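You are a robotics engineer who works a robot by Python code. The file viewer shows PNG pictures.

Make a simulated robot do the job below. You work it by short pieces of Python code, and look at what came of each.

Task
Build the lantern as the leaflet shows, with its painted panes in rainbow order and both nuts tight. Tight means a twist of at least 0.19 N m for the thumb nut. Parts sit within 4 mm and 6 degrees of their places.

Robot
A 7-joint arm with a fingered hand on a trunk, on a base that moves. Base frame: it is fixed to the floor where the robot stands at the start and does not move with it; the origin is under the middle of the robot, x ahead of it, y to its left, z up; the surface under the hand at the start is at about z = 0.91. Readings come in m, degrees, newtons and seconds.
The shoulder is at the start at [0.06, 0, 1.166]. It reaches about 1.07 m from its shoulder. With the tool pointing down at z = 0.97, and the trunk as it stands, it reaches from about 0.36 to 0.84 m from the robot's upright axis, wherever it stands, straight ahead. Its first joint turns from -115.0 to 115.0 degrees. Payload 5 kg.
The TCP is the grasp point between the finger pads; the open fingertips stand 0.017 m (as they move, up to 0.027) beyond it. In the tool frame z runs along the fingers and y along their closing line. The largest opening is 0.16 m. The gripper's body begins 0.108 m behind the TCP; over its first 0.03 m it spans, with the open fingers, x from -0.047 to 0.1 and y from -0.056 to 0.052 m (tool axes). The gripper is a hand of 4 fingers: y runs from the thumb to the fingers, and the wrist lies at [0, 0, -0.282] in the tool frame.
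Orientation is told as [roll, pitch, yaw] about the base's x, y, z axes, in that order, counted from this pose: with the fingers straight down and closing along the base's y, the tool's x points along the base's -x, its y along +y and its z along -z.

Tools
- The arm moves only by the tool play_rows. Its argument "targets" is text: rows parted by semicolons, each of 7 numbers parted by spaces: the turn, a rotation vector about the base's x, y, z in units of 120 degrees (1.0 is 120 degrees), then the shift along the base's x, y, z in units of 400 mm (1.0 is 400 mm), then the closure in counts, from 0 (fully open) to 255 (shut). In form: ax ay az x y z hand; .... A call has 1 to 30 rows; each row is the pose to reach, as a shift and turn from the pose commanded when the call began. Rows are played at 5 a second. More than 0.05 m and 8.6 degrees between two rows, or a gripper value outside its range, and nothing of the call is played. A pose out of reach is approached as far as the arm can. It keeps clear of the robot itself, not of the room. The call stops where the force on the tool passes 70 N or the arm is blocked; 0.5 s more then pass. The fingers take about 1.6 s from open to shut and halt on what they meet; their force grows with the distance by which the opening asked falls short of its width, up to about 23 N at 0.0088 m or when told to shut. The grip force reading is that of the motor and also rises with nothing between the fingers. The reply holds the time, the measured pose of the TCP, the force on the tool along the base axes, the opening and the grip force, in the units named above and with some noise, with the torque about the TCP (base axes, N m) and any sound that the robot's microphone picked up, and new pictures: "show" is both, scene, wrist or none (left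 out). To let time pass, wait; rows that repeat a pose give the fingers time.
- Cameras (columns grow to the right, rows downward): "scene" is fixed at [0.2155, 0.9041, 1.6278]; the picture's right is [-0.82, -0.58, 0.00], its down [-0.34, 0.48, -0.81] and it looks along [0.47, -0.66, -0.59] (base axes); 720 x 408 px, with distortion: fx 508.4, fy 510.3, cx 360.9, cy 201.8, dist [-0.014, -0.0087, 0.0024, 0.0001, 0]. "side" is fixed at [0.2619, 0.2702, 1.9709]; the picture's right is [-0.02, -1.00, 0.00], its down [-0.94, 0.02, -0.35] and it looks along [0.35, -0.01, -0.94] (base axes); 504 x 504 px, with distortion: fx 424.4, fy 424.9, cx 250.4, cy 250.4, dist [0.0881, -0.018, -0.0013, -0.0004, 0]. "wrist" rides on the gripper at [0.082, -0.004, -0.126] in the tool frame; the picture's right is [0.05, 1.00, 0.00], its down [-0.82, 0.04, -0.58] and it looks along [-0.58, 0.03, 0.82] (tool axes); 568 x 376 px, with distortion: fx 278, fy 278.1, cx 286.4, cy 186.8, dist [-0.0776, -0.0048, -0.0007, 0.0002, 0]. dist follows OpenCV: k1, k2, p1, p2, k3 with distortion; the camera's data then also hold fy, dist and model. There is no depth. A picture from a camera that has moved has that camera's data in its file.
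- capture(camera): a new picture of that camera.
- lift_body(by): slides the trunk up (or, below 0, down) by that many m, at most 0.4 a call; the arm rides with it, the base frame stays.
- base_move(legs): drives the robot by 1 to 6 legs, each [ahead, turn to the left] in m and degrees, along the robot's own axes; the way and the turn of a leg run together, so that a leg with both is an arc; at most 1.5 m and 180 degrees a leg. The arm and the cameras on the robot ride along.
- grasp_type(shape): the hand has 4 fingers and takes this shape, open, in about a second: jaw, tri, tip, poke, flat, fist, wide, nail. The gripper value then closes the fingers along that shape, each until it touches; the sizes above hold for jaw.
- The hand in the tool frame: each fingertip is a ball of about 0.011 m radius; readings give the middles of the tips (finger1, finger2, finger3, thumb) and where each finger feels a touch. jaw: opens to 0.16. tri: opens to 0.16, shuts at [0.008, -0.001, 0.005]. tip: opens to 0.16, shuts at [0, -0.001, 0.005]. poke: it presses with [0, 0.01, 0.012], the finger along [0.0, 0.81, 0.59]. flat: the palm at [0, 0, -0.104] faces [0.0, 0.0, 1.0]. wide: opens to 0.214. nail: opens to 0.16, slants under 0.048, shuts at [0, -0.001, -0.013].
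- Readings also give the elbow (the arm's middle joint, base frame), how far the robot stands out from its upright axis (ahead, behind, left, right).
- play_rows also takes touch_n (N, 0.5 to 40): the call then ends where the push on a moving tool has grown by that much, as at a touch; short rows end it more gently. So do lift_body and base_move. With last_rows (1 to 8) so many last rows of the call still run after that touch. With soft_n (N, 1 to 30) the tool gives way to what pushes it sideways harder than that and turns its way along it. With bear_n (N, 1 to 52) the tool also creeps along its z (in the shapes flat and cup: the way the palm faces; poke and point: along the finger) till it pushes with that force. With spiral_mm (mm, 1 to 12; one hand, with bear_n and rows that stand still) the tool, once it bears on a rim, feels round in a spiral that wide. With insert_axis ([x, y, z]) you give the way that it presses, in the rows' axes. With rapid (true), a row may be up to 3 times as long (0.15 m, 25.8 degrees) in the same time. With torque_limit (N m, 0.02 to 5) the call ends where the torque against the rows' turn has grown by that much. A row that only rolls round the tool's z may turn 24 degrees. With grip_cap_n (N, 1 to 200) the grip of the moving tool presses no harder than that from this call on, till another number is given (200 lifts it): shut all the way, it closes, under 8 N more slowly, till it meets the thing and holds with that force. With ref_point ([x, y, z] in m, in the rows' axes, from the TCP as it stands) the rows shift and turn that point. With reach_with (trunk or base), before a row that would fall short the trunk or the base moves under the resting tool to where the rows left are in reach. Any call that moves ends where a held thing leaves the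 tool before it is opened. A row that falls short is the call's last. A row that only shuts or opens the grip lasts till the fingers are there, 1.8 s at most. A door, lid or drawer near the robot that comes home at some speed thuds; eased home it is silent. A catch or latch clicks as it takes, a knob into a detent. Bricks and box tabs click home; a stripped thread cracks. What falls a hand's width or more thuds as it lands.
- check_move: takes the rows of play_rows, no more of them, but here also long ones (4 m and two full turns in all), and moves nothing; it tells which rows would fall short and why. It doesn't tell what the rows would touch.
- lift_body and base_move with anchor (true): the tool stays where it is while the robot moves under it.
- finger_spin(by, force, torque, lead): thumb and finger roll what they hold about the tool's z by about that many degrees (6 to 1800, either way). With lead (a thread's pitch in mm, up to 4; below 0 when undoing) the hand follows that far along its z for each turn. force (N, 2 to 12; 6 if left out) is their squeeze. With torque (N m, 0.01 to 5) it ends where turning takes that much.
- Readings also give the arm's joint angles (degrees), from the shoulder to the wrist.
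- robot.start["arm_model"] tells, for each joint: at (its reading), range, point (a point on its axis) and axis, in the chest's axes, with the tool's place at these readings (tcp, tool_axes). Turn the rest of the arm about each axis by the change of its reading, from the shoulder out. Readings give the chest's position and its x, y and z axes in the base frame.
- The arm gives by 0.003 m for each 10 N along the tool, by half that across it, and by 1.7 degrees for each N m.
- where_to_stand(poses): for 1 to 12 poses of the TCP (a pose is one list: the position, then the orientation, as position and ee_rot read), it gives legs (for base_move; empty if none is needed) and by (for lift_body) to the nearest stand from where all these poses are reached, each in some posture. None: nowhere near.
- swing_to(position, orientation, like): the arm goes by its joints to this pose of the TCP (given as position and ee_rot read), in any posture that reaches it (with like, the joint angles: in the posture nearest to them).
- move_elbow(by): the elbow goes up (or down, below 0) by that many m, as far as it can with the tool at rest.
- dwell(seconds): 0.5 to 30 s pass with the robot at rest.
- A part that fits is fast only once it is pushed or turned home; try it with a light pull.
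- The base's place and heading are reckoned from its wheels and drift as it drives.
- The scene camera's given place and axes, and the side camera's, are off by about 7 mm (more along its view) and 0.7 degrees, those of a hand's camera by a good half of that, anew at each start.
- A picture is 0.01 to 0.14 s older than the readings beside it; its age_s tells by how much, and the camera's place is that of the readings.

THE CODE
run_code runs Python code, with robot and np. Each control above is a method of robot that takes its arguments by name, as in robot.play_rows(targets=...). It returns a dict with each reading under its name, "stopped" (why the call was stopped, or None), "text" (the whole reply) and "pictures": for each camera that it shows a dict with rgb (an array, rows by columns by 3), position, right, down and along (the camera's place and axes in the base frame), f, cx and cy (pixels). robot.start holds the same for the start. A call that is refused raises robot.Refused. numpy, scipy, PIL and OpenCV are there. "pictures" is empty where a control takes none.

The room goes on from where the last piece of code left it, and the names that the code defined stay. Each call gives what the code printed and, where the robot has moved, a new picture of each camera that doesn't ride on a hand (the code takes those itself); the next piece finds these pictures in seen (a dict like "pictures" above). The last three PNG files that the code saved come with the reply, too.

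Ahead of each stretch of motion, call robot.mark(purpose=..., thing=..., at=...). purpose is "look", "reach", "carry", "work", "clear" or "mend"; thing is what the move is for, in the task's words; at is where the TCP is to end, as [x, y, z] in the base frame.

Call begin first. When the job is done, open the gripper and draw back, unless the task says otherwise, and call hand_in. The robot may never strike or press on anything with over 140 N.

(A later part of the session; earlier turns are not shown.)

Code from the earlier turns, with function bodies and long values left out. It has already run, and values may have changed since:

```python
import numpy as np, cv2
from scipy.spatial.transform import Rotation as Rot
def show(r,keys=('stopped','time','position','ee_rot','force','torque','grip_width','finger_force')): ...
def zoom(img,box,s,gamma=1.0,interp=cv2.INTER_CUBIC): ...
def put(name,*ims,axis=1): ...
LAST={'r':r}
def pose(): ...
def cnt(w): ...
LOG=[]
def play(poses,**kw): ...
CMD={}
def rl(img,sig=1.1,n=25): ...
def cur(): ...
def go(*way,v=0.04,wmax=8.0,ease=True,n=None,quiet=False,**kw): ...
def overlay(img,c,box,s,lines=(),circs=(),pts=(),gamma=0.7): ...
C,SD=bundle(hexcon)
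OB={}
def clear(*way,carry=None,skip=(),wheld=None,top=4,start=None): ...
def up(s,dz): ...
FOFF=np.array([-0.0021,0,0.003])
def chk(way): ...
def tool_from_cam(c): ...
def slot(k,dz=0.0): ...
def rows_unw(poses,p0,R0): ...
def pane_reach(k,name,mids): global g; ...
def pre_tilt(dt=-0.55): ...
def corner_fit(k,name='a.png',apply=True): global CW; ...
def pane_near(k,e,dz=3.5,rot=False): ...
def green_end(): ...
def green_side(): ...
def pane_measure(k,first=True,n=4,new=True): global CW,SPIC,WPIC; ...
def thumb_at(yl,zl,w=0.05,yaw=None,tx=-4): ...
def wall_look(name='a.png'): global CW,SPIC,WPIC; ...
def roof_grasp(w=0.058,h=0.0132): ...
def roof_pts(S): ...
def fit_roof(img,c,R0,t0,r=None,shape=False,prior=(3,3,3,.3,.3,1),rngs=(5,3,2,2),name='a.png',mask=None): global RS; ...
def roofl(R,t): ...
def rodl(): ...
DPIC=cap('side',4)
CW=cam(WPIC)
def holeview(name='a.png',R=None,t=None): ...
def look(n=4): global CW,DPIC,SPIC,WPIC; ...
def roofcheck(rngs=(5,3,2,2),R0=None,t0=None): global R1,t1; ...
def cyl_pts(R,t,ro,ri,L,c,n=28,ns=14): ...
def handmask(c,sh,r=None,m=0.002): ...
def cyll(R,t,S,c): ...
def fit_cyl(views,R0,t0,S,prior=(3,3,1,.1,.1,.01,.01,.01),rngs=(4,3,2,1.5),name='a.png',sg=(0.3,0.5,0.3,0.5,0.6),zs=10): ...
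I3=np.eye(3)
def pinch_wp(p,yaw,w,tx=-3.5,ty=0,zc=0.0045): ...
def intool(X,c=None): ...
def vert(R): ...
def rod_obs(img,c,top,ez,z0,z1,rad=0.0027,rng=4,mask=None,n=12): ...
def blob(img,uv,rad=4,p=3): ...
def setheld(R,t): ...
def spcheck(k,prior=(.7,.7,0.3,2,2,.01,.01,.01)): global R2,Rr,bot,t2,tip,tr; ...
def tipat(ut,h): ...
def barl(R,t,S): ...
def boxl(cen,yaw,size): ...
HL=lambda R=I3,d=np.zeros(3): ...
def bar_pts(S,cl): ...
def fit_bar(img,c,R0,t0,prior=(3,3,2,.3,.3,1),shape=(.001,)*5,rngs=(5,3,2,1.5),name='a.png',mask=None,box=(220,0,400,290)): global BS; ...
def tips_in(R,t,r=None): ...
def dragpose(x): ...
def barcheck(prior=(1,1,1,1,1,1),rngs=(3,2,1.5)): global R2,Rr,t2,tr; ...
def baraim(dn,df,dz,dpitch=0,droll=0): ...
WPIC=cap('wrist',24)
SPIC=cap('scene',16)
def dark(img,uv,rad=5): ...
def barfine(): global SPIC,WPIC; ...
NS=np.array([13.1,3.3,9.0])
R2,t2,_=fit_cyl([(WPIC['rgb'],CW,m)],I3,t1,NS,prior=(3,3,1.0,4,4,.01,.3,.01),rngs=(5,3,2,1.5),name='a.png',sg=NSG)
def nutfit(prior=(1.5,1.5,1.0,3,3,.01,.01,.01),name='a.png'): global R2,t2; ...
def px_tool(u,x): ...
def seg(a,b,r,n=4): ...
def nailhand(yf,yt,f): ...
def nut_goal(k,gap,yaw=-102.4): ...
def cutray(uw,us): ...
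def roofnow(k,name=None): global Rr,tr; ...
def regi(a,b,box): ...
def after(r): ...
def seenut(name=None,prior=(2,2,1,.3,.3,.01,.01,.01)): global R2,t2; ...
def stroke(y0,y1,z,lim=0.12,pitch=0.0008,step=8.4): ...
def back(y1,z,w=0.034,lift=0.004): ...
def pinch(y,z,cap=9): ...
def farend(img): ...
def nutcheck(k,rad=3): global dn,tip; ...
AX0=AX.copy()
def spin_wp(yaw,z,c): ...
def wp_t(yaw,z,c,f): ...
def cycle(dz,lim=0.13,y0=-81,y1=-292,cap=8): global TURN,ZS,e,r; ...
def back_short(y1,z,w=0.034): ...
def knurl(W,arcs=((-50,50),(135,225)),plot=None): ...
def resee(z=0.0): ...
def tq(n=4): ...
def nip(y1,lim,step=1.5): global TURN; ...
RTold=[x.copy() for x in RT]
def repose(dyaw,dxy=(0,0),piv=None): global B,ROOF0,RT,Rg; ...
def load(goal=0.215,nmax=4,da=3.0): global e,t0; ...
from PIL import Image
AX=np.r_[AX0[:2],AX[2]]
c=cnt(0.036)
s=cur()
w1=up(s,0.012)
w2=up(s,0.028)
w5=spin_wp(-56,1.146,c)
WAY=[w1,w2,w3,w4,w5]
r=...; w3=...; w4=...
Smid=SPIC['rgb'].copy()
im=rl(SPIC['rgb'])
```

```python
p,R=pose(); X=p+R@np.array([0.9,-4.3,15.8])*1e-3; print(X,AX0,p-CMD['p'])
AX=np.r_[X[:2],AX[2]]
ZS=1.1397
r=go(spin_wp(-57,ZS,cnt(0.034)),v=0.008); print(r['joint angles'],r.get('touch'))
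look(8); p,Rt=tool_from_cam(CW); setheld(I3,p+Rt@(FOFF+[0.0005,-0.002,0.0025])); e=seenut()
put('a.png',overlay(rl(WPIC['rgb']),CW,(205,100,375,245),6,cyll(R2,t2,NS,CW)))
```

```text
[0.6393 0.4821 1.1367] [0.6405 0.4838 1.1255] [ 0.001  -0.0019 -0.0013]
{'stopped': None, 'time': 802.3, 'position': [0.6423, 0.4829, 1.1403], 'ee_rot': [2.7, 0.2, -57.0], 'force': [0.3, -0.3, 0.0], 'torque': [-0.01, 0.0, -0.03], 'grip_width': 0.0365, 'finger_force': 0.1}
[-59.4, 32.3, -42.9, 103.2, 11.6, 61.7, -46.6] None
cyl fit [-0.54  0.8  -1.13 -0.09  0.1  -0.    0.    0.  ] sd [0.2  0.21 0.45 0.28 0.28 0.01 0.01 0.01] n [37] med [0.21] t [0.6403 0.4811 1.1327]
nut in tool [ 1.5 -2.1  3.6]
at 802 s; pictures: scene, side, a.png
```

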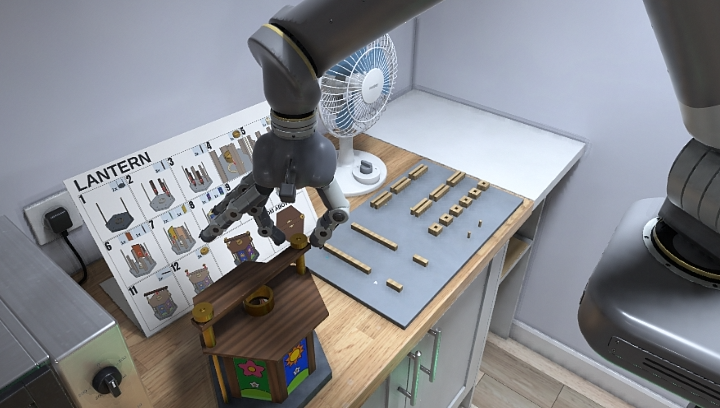

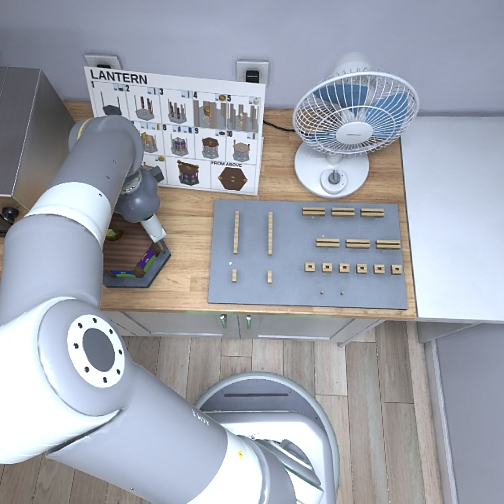

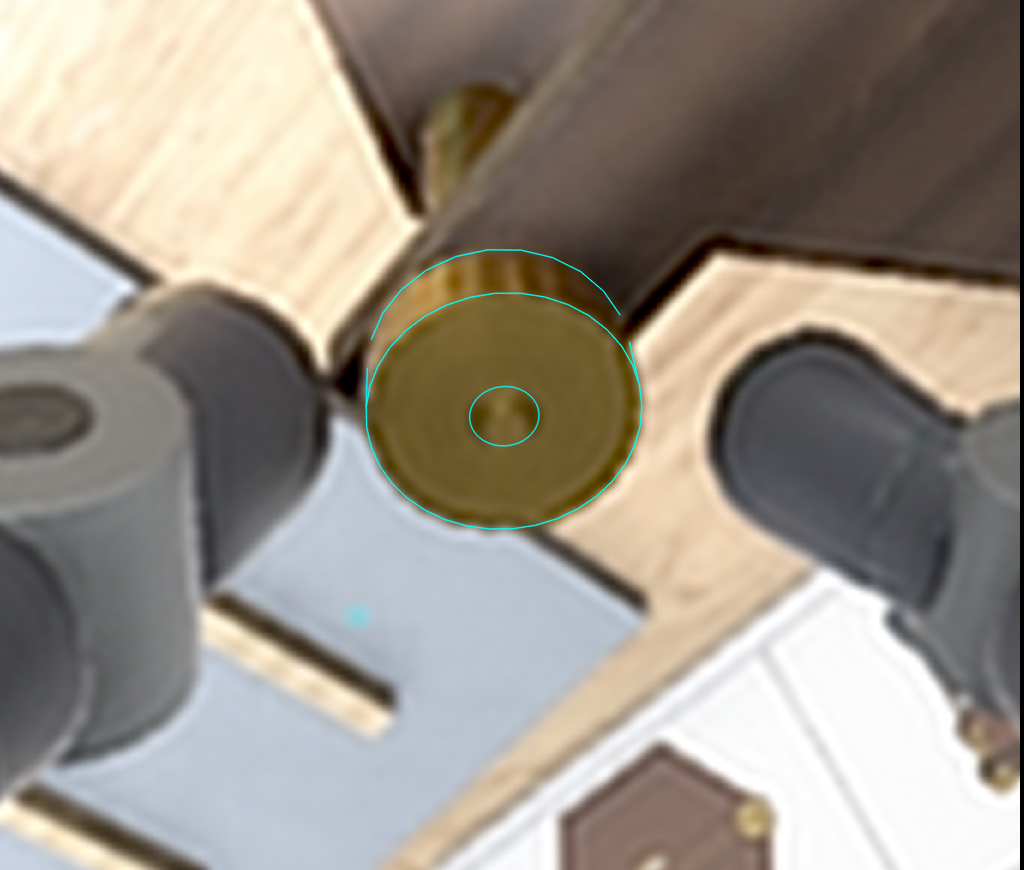

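```python
robot.mark(purpose="work",thing="first thumb nut",at=[float(x) for x in spin_wp(-270,1.139,0)[:3]])
AX=np.array([0.6394,0.4838,AX[2]]); ZS=1.1385
r=pinch(-57,ZS,13); look(5); e=seenut()
put('a.png',overlay(rl(WPIC['rgb']),CW,(205,100,375,245),6,cyll(R2,t2,NS,CW)))
```

```text
{'stopped': None, 'time': 803.3, 'position': [0.6408, 0.4847, 1.1382], 'ee_rot': [2.7, 0.2, -57.0], 'force': [0.8, 0.2, 0.5], 'torque': [-0.02, 0.03, 0.0], 'grip_width': 0.0245, 'finger_force': 2.2}
[[0.0298, 0.1253, -0.0152], [-0.0001, 0.0193, 0.0062], [-0.0304, 0.1241, -0.014], [-0.0005, -0.0277, 0.0039]] [None, [-0.0012, 0.0097, 0.0058], None, None]
cyl fit [ 0.66 -2.75  0.33 -0.15  0.11 -0.    0.    0.  ] sd [0.2  0.25 0.49 0.28 0.28 0.01 0.01 0.01] n [31] med [0.2] t [0.6417 0.4814 1.1317]
nut in tool [-1.2 -3.   3.2]
at 803 s; pictures: scene, side, a.png
```

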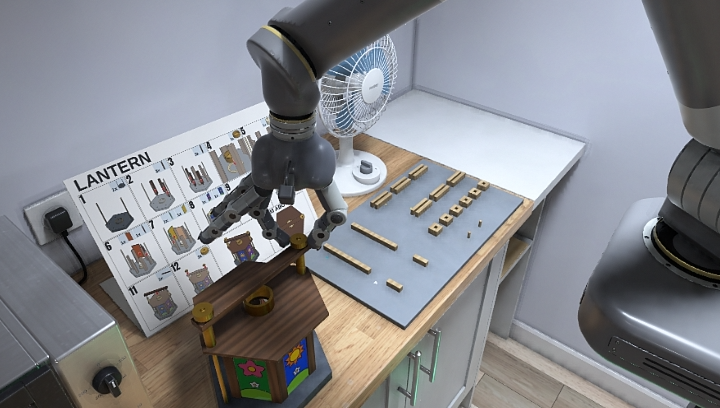

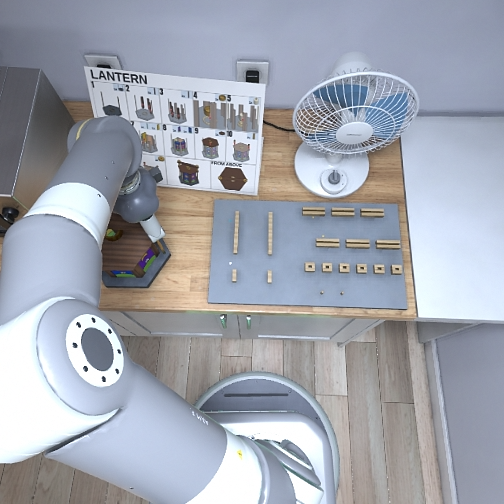

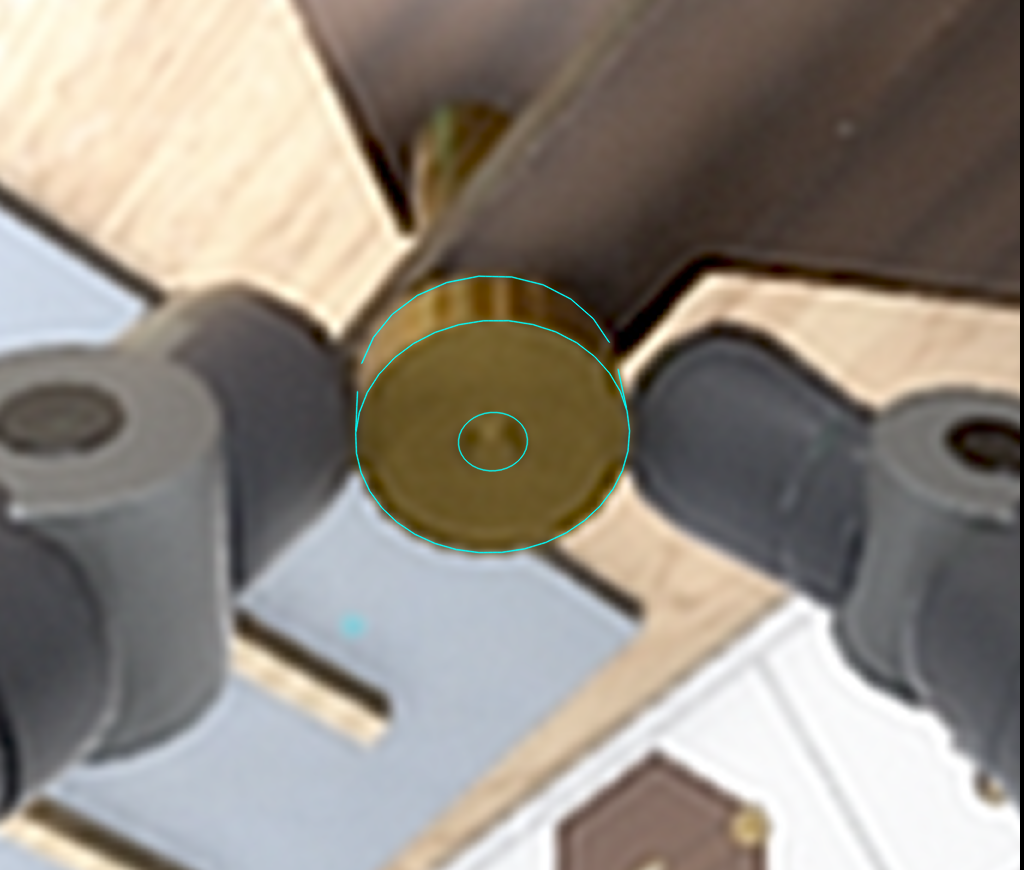

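```python
r=robot.dwell(seconds=0.5); LAST['r']=r; show(r); print(r['fingertips'],r['touch'],r['mean force'])
look(6); e=seenut(); WA0=(WPIC['rgb'].copy(),CW)
put('a.png',overlay(rl(WPIC['rgb']),CW,(205,100,375,245),6,cyll(R2,t2,NS,CW)))
```

```text
{'stopped': None, 'time': 803.8, 'position': [0.6425, 0.4834, 1.1391], 'ee_rot': [2.7, 0.2, -57.0], 'force': [-2.6, -0.3, 7.0], 'torque': [-0.02, 0.11, 0.06], 'grip_width': 0.0204, 'finger_force': 12.6}
[[0.0301, 0.1194, -0.0107], [0.0003, 0.0139, 0.004], [-0.0306, 0.1186, -0.0088], [0.0007, -0.0237, 0.0029]] [None, [-0.0012, 0.0088, 0.0039], None, [0.0009, -0.0158, 0.0032]] [0.16, 0.38, 1.97]
cyl fit [-0.17  0.1  -0.53  0.01  0.15 -0.    0.    0.  ] sd [0.26 0.28 0.57 0.29 0.29 0.01 0.01 0.01] n [18] med [0.15] t [0.6407 0.4797 1.1315]
nut in tool [-1.  -3.1  3.8]
at 804 s; pictures: scene, side, a.png
```

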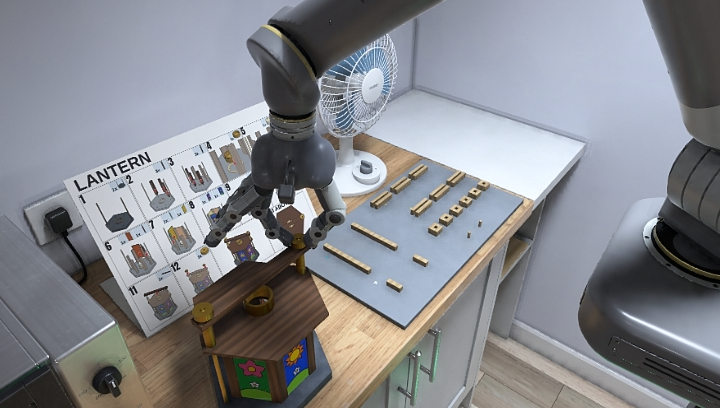

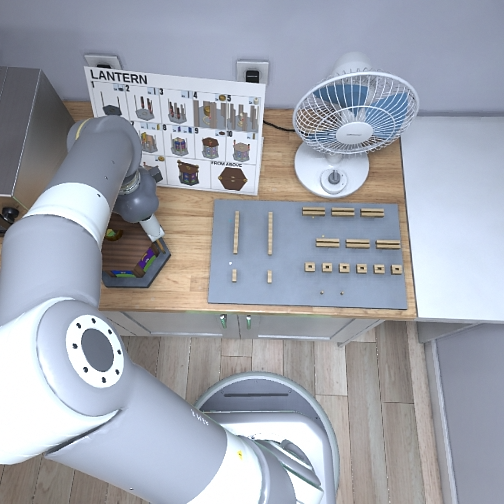

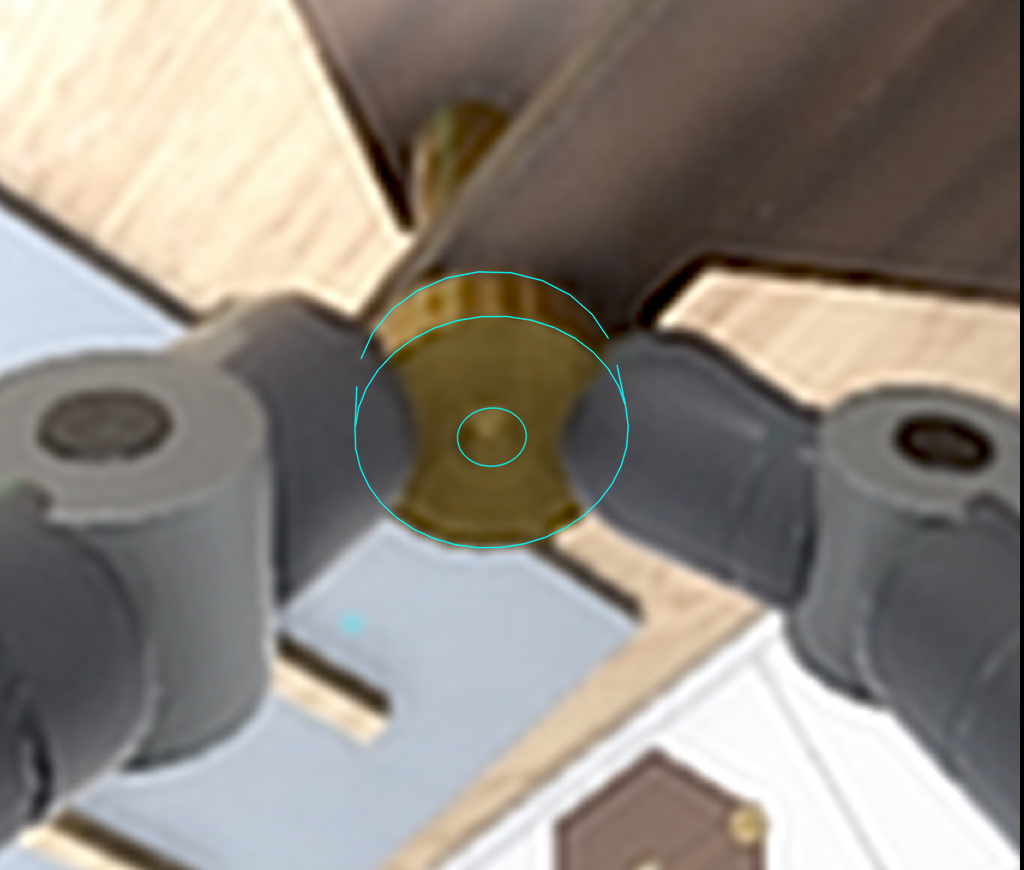

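```python
ZS=1.1380
r=stroke(-57,-268,ZS,lim=0.10,pitch=0.0008); TURNA=-57-cur()[3]; print('turned',TURNA)
look(6); e=seenut()
put('a.png',overlay(rl(WPIC['rgb']),CW,(205,100,375,245),6,cyll(R2,t2,NS,CW)))
```

```text
{'stopped': 'stopped in row 7: the torque grew by the amount asked; the commanded pose is now the measured one', 'time': 806.0, 'position': [0.6415, 0.4831, 1.1386], 'ee_rot': [2.7, 0.4, -106.8], 'force': [1.1, -1.6, 1.6], 'torque': [-0.02, 0.01, 0.1], 'grip_width': 0.0179, 'finger_force': 13.3}
[[0.0303, 0.0953, 0.0047], [0.0006, 0.0141, 0.0048], [-0.0302, 0.0986, 0.0027], [0.001, -0.0219, 0.0022]] [None, [-0.0014, 0.0085, 0.0051], None, [0.0008, -0.0155, 0.0032]] None [-69.3, 38.6, -56.3, 102.8, 18.7, 66.2, -3.5]
turned 49.81886336723896
cyl fit [ 0.14 -0.35  0.8  -0.07 -0.06  0.   -0.    0.  ] sd [0.11 0.36 0.57 0.28 0.29 0.01 0.01 0.01] n [26] med [0.2] t [0.6377 0.4793 1.1325]
nut in tool [-1.3 -2.8  3. ]
at 806 s; pictures: scene, side, a.png
```

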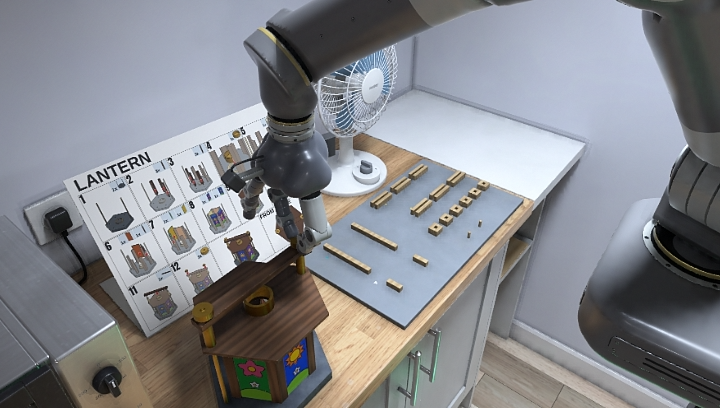

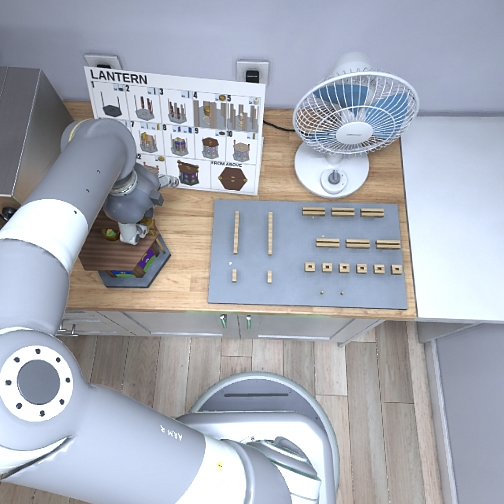

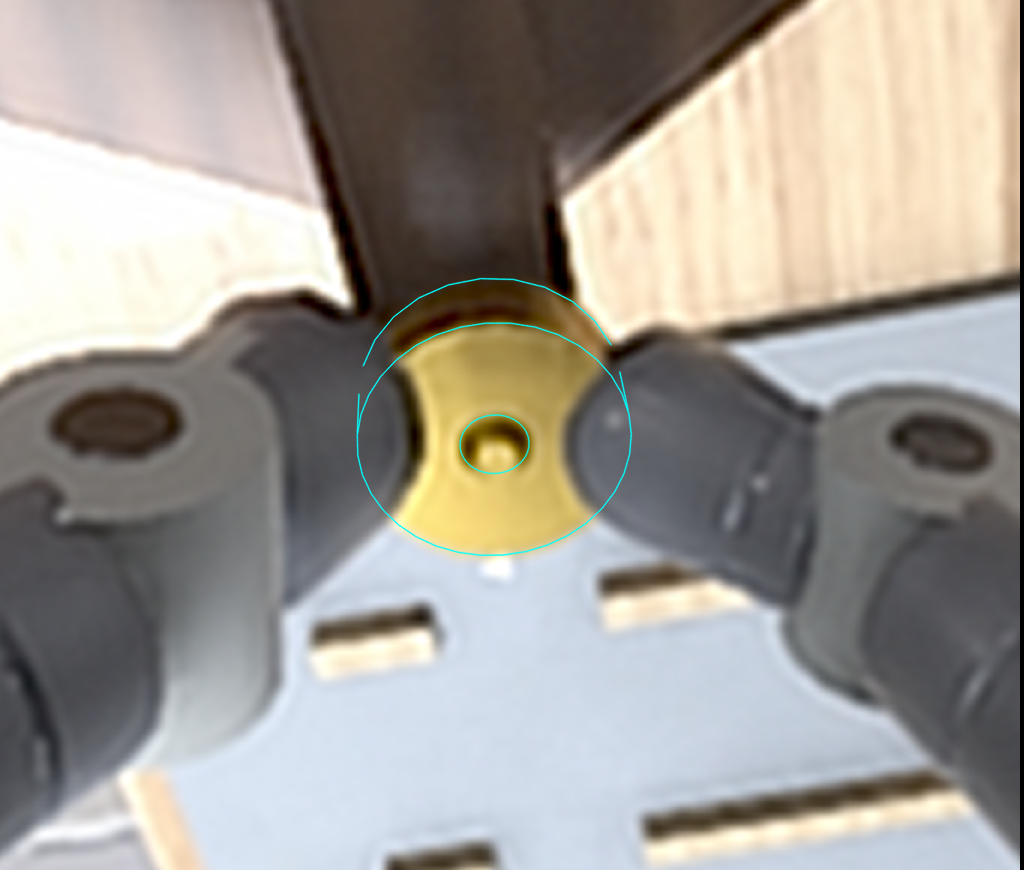

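```python
p,R=pose(); X=p+R@e*1e-3; print('axis',X)
AX=np.r_[X[:2],AX[2]]; ZD=1.1328
r=back_short(-76,ZD); look(8); e=resee(-0.002); p,R=pose(); print(p-CMD['p'],p+R@e*1e-3)
put('a.png',overlay(rl(WPIC['rgb']),CW,(205,105,375,250),6,cyll(R2,t2,NS,CW)))
```

```text
axis [0.6385 0.4826 1.1355]
back None [0.6413, 0.4823, 1.1334] [3.1, -0.2, -76.0] None
cyl fit [ 1.29 -1.22  0.35 -0.09  0.14 -0.    0.    0.  ] sd [0.11 0.25 0.4  0.27 0.28 0.01 0.01 0.01] n [37] med [0.11] t [0.6397 0.4797 1.1331]
nut in tool [-1.  -1.  -2.3]
[ 0.0012 -0.0007  0.0006] [0.6404 0.4811 1.1356]
at 809 s; pictures: scene, side, a.png
```

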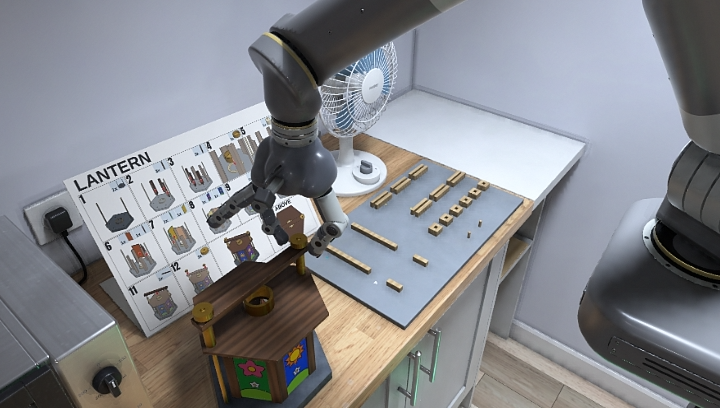

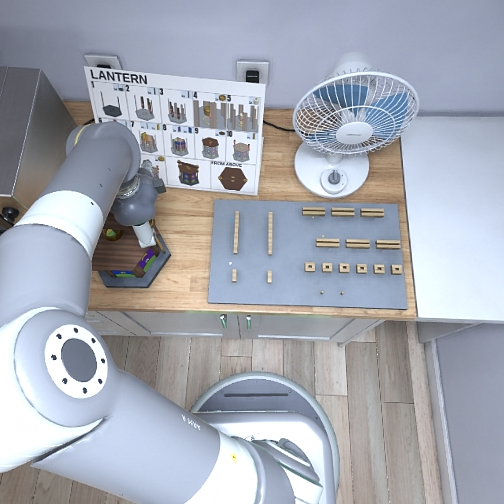

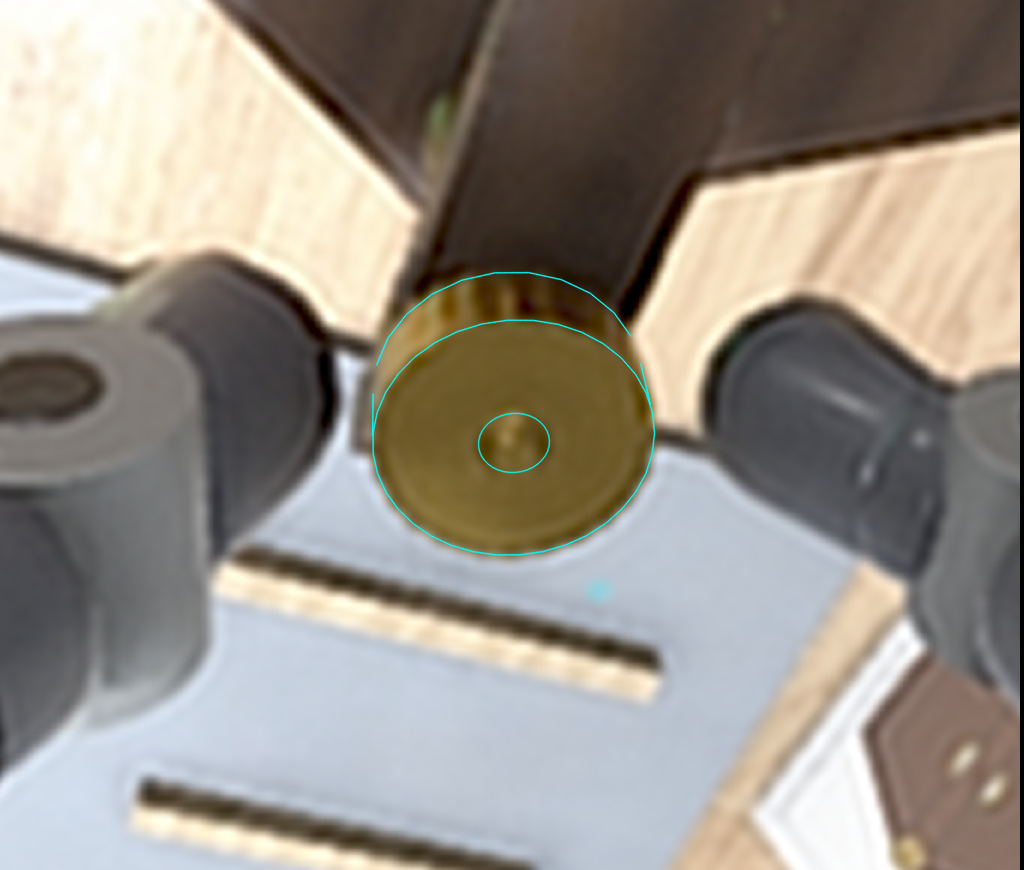

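```python
pt=CMD['p']+CMD['R']@np.array([-0.0007,0.0003,0.0003])
r=play([(pt,CMD['R'],255)]*2+[(pt,CMD['R'],255)]*5,grip_cap_n=200); show(r); print(r['fingertips'],r['touch'],r.get('mean force'))
look(6); e=seenut(); WA1=(WPIC['rgb'].copy(),CW)
put('a.png',overlay(rl(WPIC['rgb']),CW,(205,105,375,250),6,cyll(R2,t2,NS,CW)))
```

```text
{'stopped': 'stopped in row 7: the held thing left the tool; the commanded pose is now the measured one', 'time': 811.8, 'position': [0.6422, 0.4732, 1.1397], 'ee_rot': [3.3, -0.4, -76.1], 'force': [-2.7, -5.7, 2.7], 'torque': [-0.03, 0.02, 0.02], 'grip_width': 0.0069, 'finger_force': 23.0}
Traceback (most recent call last):
  File "code328", line 3, in <module>
    r=play([(pt,CMD['R'],255)]*2+[(pt,CMD['R'],255)]*5,grip_cap_n=200); show(r); print(r['fingertips'],r['touch'],r.get('mean force'))
                                                                                                       ~^^^^^^^^^
KeyError: 'touch'
at 812 s; pictures: scene, side
```

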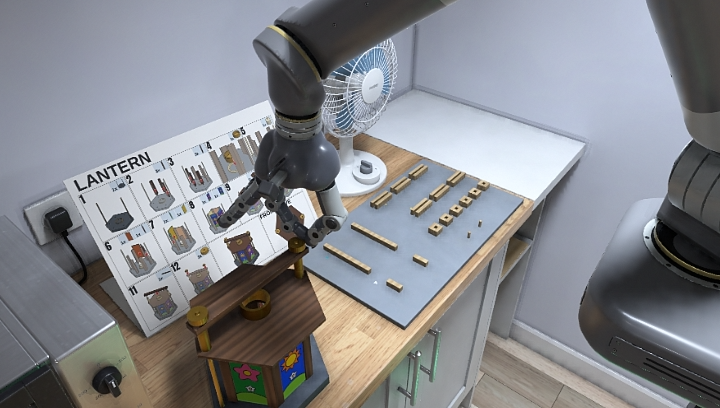

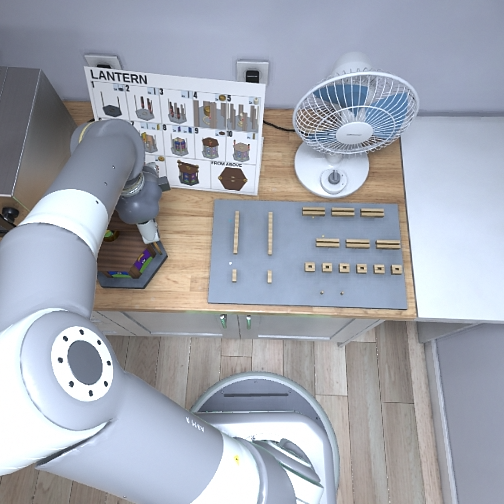

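```python
print(LAST['r']['text'])
look(10)
put('a.png',zoom(rl(Smid),(175,220,345,408),4),zoom(rl(SPIC['rgb']),(175,220,345,408),4))
Image.fromarray(np.uint8(np.clip(rl(WPIC['rgb']),0,255))).resize((1136,752),Image.BICUBIC).save('b.png')
```

```text
time: 811.8
position: [0.6422, 0.4732, 1.1397]
ee_rot: [3.3, -0.4, -76.1]
force: [-2.7, -5.7, 2.7]
mean force: [1.09, -12.38, 9.83]
torque: [-0.03, 0.02, 0.02]
grip_width: 0.0069
finger_force: 23.0
shape: tip
fingertips: [[0.0299, 0.1106, -0.0049], [-0.0004, -0.0046, -0.0011], [-0.0297, 0.1143, -0.0056], [0.0007, -0.0179, 0.0026]]
joint angles: [-62.6, 33.3, -47.2, 104.2, 13.2, 61.1, -28.6]
elbow: [0.2858, 0.4412, 1.6146]
joints allow a turn about the tool's z of: [280.0, -190.0]
trunk travel left (down, up): [-0.915, 0.075]
robot x, y, heading: [0.087, 0.25, -1.2]
stands out: [0.686, 0.302, 0.345, 0.345]
chest position: [0.0874, 0.2485, 1.3051]
chest axes: [[0.9998, -0.0174, 0.0003], [0.0174, 0.9998, 0.0007], [-0.0003, -0.0007, 1.0]]
stopped in row 7: the held thing left the tool; the commanded pose is now the measured one
at 812 s; pictures: a.png, b.png
```

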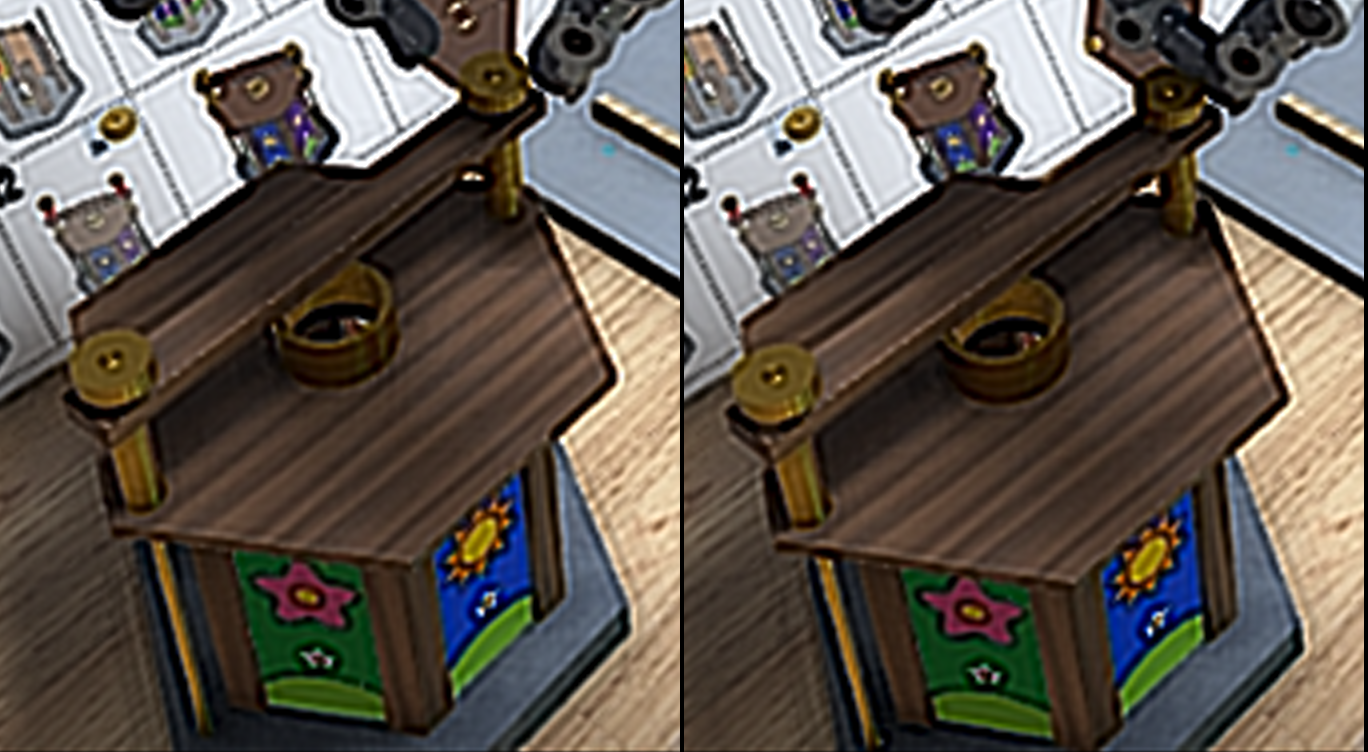

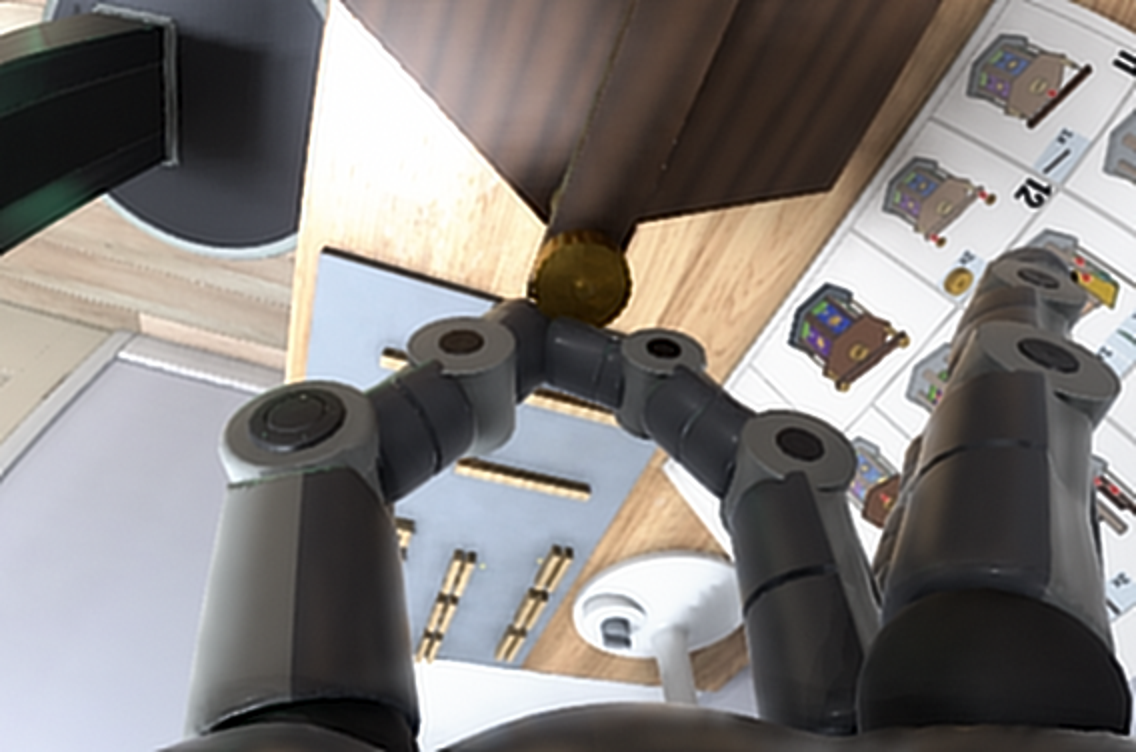

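```python
def ln(l):
    ft=l.get('fingertips'); tc=l.get('touch')
    f=lambda v:None if v is None else [round(x*1e3,1) for x in v]
    return '%s %s yaw %s z %s F %s mF %s Tz %s w %s ff %s | f2 %s th %s | t2 %s tt %s %s'%(l.get('time'),l.get('shape'),l['ee_rot'][2],l['position'][2],l['force'],l.get('mean force'),l['torque'][2],l['grip_width'],l['finger_force'],f(ft[1]),f(ft[3]),f(tc[1]) if tc else None,f(tc[3]) if tc else None,(l['stopped'] or '')[:45])
L=[l for l in LOG if 'time' in l and l['time']>560]
print(len(L))
for l in L:
    if l['finger_force']>3 or l['stopped']: print(ln(l))
```

```text
-14.2] 
582.1 nail yaw -59.9 z 1.1218 F [1.4, 0.8, -0.3] mF [0.85, 0.17, 0.02] Tz 0.01 w 0.0202 ff 9.8 | f2 [-0.1, 19.0, -11.6] th [-0.3, -25.3, -14.4] | t2 [0.2, 11.3, -11.6] tt [0.3, -15.5, -13.6] 
588.5 nail yaw 55.0 z 1.1214 F [-3.1, 3.0, -0.3] mF None Tz 0.04 w 0.0196 ff 9.8 | f2 [-0.1, 19.0, -11.6] th [-0.3, -25.3, -14.4] | t2 [1.8, 10.9, -12.1] tt [-1.2, -15.4, -13.2] 
597.0 nail yaw -59.9 z 1.121 F [0.8, 0.1, -0.7] mF [0.45, 0.19, -0.02] Tz 0.03 w 0.0201 ff 9.1 | f2 [0.3, 18.4, -11.8] th [-0.1, -23.4, -14.2] | t2 [-0.9, 11.2, -11.6] tt [2.4, -15.1, -13.7] 
603.4 nail yaw 55.4 z 1.1205 F [2.0, 0.0, 2.3] mF None Tz 0.1 w 0.0194 ff 10.1 | f2 [0.3, 18.4, -11.8] th [-0.1, -23.4, -14.2] | t2 [-0.5, 10.5, -11.5] tt [2.0, -14.0, -13.9] 
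605.4 nail yaw 122.4 z 1.1205 F [4.2, 0.2, 0.7] mF None Tz -0.09 w 0.0188 ff 10.2 | f2 [-0.4, 17.9, -11.8] th [0.3, -24.1, -15.7] | t2 [-0.1, 9.7, -11.5] tt [-0.3, -14.0, -13.9] 
608.1 nail yaw -137.6 z 1.1217 F [0.5, 2.3, 1.0] mF None Tz -0.01 w 0.0191 ff 9.8 | f2 [-0.4, 17.9, -11.8] th [0.3, -24.1, -15.7] | t2 [0.5, 9.9, -12.5] tt [-0.4, -14.1, -13.5] 
617.9 nail yaw 125.4 z 0.9201 F [-0.5, -0.6, 1.6] mF None Tz 0.0 w 0.0372 ff 0.1 | f2 [-0.3, 28.9, -12.3] th [0.1, -31.4, -14.7] | t2 [1.7, 23.2, -0.5] tt None stopped in row 7: the force on the tool chang
619.8 nail yaw 125.4 z 0.92 F [0.1, -0.1, 2.8] mF [0.16, 0.16, 2.26] Tz -0.01 w 0.0222 ff 5.9 | f2 [-0.1, 19.8, -12.9] th [0.4, -24.8, -15.1] | t2 [-1.0, 12.4, -11.2] tt [0.8, -17.6, -10.1] 
621.1 nail yaw 125.2 z 0.9511 F [1.0, 0.8, -0.4] mF None Tz 0.0 w 0.0221 ff 6.5 | f2 [-0.4, 20.2, -12.4] th [0.4, -24.9, -14.3] | t2 [-1.4, 10.7, -11.8] tt [1.5, -13.5, -14.6] 
626.5 nail yaw 120.0 z 1.1623 F [0.1, -0.4, 0.1] mF None Tz 0.04 w 0.0221 ff 5.8 | f2 [-0.4, 20.2, -12.4] th [0.4, -24.9, -14.3] | t2 [-1.5, 11.0, -12.0] tt [2.3, -14.4, -13.9] 
628.1 nail yaw 120.0 z 1.1418 F [0.8, 0.3, -1.1] mF None Tz -0.03 w 0.0221 ff 5.9 | f2 [-0.4, 20.2, -12.4] th [0.4, -24.9, -14.3] | t2 [-0.2, 11.4, -11.4] tt [1.8, -14.0, -14.3] 
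632.2 nail yaw 120.0 z 1.1246 F [-0.4, 0.1, 1.1] mF None Tz 0.0 w 0.0222 ff 5.5 | f2 [-0.5, 19.5, -12.9] th [-0.2, -25.4, -14.3] | t2 [-1.0, 11.0, -13.2] tt [1.8, -13.3, -14.7] stopped in row 17: the force on the tool chan
634.5 nail yaw 52.0 z 1.1235 F [0.9, 0.7, 1.6] mF None Tz 0.02 w 0.0222 ff 5.5 | f2 [-0.5, 19.5, -12.9] th [0.0, -25.6, -13.6] | t2 [-1.2, 10.7, -12.3] tt [2.6, -14.9, -13.6] 
645.0 tip yaw -82.4 z 1.1423 F [0.3, -0.1, -0.2] mF [0.25, -0.04, 0.36] Tz -0.01 w 0.0217 ff 7.8 | f2 [0.2, 19.3, 6.6] th [-0.4, -26.4, 4.6] | t2 [-0.3, 11.3, 6.3] tt [2.1, -15.7, 4.4] 
650.4 tip yaw 69.7 z 1.1417 F [-1.3, 0.8, -1.0] mF None Tz 0.04 w 0.0215 ff 7.9 | f2 [-0.1, 16.7, 5.9] th [0.3, -26.3, 3.0] | t2 [-0.7, 9.7, 6.3] tt [2.2, -14.6, 3.8] 
658.2 tip yaw -81.4 z 1.1405 F [-1.5, -1.5, 1.1] mF [-0.44, -0.34, 0.1] Tz -0.03 w 0.0218 ff 7.8 | f2 [-1.0, 17.7, 5.6] th [0.5, -25.8, 4.0] | t2 [2.1, 9.4, 6.2] tt [0.6, -15.6, 5.1] 
663.9 tip yaw 67.7 z 1.1408 F [-0.5, -1.8, 0.9] mF None Tz 0.03 w 0.0207 ff 4.3 | f2 [-1.0, 17.7, 5.6] th [-0.1, -24.7, 3.4] | t2 [0.8, 10.1, 5.7] tt [0.4, -14.1, 5.8] 
672.2 tip yaw -80.9 z 1.1411 F [-0.5, 0.2, 0.3] mF [-0.31, -0.1, 0.19] Tz 0.03 w 0.0216 ff 8.0 | f2 [0.3, 17.1, 5.5] th [-0.2, -26.5, 4.0] | t2 [-0.8, 8.5, 6.1] tt [2.5, -16.2, 3.8] 
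677.8 tip yaw 67.7 z 1.1395 F [-3.3, -0.3, -0.1] mF None Tz 0.0 w 0.021 ff 8.2 | f2 [0.3, 17.1, 5.5] th [0.0, -24.6, 1.8] | t2 [-1.1, 9.7, 6.2] tt [0.9, -14.8, 3.0] 
685.8 tip yaw -81.3 z 1.1407 F [0.3, 0.2, 0.1] mF [0.09, -0.01, 0.06] Tz 0.0 w 0.021 ff 7.4 | f2 [0.2, 17.3, 6.0] th [0.2, -26.5, 4.4] | t2 [-0.4, 10.3, 5.7] tt [-0.4, -15.8, 4.6] 
691.5 tip yaw 67.5 z 1.1408 F [-3.2, -2.8, 0.8] mF None Tz 0.01 w 0.0175 ff 7.7 | f2 [-0.1, 14.4, 6.3] th [0.2, -21.9, 2.9] | t2 [0.4, 9.0, 6.2] tt [-0.5, -14.7, 3.3] 
699.5 tip yaw -81.2 z 1.1392 F [-0.1, 0.5, -0.1] mF [-0.74, -0.29, -0.08] Tz -0.01 w 0.0209 ff 6.8 | f2 [0.8, 19.1, 6.7] th [0.1, -27.6, 3.8] | t2 [-0.5, 10.5, 5.8] tt [2.8, -15.9, 4.8] 
705.5 tip yaw 67.9 z 1.1398 F [-0.8, -0.5, 0.0] mF None Tz 0.02 w 0.0179 ff 7.0 | f2 [-0.4, 14.7, 4.4] th [-0.4, -21.6, 3.4] | t2 [0.7, 10.1, 5.4] tt [1.0, -14.6, 4.4] 
713.5 tip yaw -81.3 z 1.1397 F [2.6, -1.1, -0.7] mF [0.85, 0.05, -0.01] Tz 0.04 w 0.0232 ff 6.8 | f2 [0.3, 16.9, 6.1] th [-0.3, -27.3, 3.1] | t2 [0.9, 9.3, 6.2] tt [1.2, -17.2, 3.7] 
719.2 tip yaw 67.7 z 1.1406 F [-3.8, -0.9, 1.8] mF None Tz 0.01 w 0.0159 ff 6.6 | f2 [0.2, 13.6, 6.4] th [-0.6, -22.1, 4.0] | t2 [0.4, 8.5, 4.4] tt [0.3, -15.0, 3.6] 
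727.4 tip yaw -81.2 z 1.1381 F [1.5, 0.1, 0.6] mF [0.6, 0.19, 0.11] Tz 0.04 w 0.0236 ff 7.4 | f2 [0.6, 18.5, 6.4] th [0.1, -26.7, 3.4] | t2 [0.5, 9.9, 4.3] tt [1.3, -15.6, 3.6] 
733.0 tip yaw 67.9 z 1.139 F [-0.7, 0.2, 1.0] mF None Tz 0.11 w 0.0159 ff 6.6 | f2 [-0.1, 14.7, 6.2] th [0.1, -22.9, 3.8] | t2 [-1.4, 9.0, 4.3] tt [0.8, -16.0, 3.9] 
738.3 tip yaw 107.9 z 1.1388 F [-0.8, -0.9, 6.8] mF [-0.23, -0.14, 3.05] Tz 0.04 w 0.0194 ff 15.9 | f2 [-0.5, 12.8, 3.6] th [0.6, -22.2, 3.9] | t2 [1.2, 8.7, 6.7] tt [0.2, -16.2, 3.4] 
741.4 tip yaw 57.9 z 1.1394 F [0.8, 0.2, 3.4] mF None Tz 0.01 w 0.0181 ff 16.2 | f2 [-0.3, 14.0, 4.5] th [-0.2, -21.9, 2.4] | t2 [0.6, 9.1, 5.0] tt [-0.2, -15.1, 3.2] 
749.5 tip yaw -81.0 z 1.1381 F [-0.3, -0.5, 0.6] mF [-0.64, -1.1, -0.01] Tz 0.04 w 0.0201 ff 12.9 | f2 [-0.4, 18.1, 6.3] th [-0.2, -23.9, 4.1] | t2 [-1.7, 10.3, 6.1] tt [0.5, -14.3, 3.9] 
752.8 tip yaw -140.9 z 1.139 F [-1.8, 0.7, 6.6] mF None Tz 0.02 w 0.0178 ff 12.4 | f2 [0.4, 13.8, 4.9] th [0.1, -21.3, 2.2] | t2 [-0.8, 10.0, 5.1] tt [-0.4, -15.0, 3.0] 
755.3 tip yaw 145.7 z 1.1386 F [-0.4, -1.4, 0.3] mF None Tz 0.01 w 0.0176 ff 12.5 | f2 [-0.1, 14.5, 4.4] th [0.1, -21.3, 2.2] | t2 [0.0, 10.4, 5.4] tt [0.6, -14.2, 2.4] stopped in row 11: the torque grew by the amo
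758.4 tip yaw 63.8 z 1.1399 F [2.7, 6.0, 0.6] mF None Tz 0.04 w 0.0175 ff 13.1 | f2 [-0.1, 14.5, 4.4] th [0.1, -21.3, 2.2] | t2 [1.3, 10.3, 5.8] tt [-0.8, -15.2, 4.4] 
764.9 tip yaw 92.2 z 1.1338 F [1.2, -0.2, 0.1] mF [0.88, -0.01, 0.22] Tz 0.14 w 0.02 ff 23.1 | f2 [-0.1, 18.8, 6.2] th [-0.2, -23.2, 4.6] | t2 [-0.9, 12.2, 4.9] tt [2.0, -13.6, 4.1] 
767.3 tip yaw 88.1 z 1.1338 F [2.3, 0.7, 0.1] mF None Tz 0.26 w 0.0197 ff 22.8 | f2 [-0.1, 18.8, 6.2] th [-0.2, -23.2, 4.6] | t2 [-2.1, 11.5, 4.4] tt [2.3, -14.7, 3.8] stopped in row 3: the torque grew by the amou
774.0 tip yaw 69.3 z 1.1402 F [-0.5, -0.3, -0.2] mF None Tz -0.01 w 0.0081 ff 22.5 | f2 [-0.4, 4.3, 0.8] th [-0.2, -11.3, 0.8] | t2 None tt None stopped in row 14: the torque grew by the amo
777.7 tip yaw 69.4 z 1.1596 F [0.4, -0.8, 0.2] mF None Tz -0.03 w 0.0 ff 22.7 | f2 [-0.2, 4.6, 5.0] th [-0.7, -11.0, 4.2] | t2 None tt None 
783.2 tip yaw 94.0 z 1.134 F [0.7, -1.7, -0.8] mF [0.32, -0.52, 0.11] Tz -0.01 w 0.0223 ff 23.3 | f2 [-0.7, 20.2, 5.2] th [0.6, -22.5, 2.3] | t2 [-1.5, 11.7, 5.2] tt [-2.2, -14.0, 4.2] 
785.4 tip yaw 91.3 z 1.1343 F [-0.7, -2.8, 0.4] mF None Tz 0.03 w 0.0221 ff 23.0 | f2 [-0.7, 20.2, 5.2] th [0.6, -22.5, 2.3] | t2 [-0.5, 11.4, 5.1] tt [-1.9, -13.3, 3.9] 
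787.6 tip yaw 88.1 z 1.1344 F [-0.9, -2.0, -1.0] mF None Tz 0.06 w 0.022 ff 23.5 | f2 [-0.7, 20.2, 5.2] th [0.6, -22.5, 2.3] | t2 [1.3, 11.5, 5.3] tt [-3.2, -13.7, 3.6] 
789.8 tip yaw 85.2 z 1.1352 F [0.5, -4.3, -0.6] mF None Tz -0.01 w 0.0214 ff 22.9 | f2 [0.3, 18.8, 5.9] th [-0.8, -21.2, 2.6] | t2 [1.2, 12.6, 5.2] tt [-1.9, -13.1, 3.4] 
791.8 tip yaw 82.5 z 1.1351 F [-0.3, -2.0, 0.7] mF None Tz 0.08 w 0.0215 ff 23.1 | f2 [0.3, 18.8, 5.9] th [-0.3, -21.9, 2.8] | t2 [1.7, 12.8, 4.9] tt [-2.8, -13.1, 4.0] 
806.0 tip yaw -106.8 z 1.1386 F [1.1, -1.6, 1.6] mF None Tz 0.1 w 0.0179 ff 13.3 | f2 [0.6, 14.1, 4.8] th [1.0, -21.9, 2.2] | t2 [-1.4, 8.5, 5.1] tt [0.8, -15.5, 3.2] stopped in row 7: the torque grew by the amou
811.8 tip yaw -76.1 z 1.1397 F [-2.7, -5.7, 2.7] mF [1.09, -12.38, 9.83] Tz 0.02 w 0.0069 ff 23.0 | f2 [-0.4, -4.6, -1.1] th [0.7, -17.9, 2.6] | t2 None tt None stopped in row 7: the held thing left the too
at 812 s; pictures: none, as the robot has not moved
```

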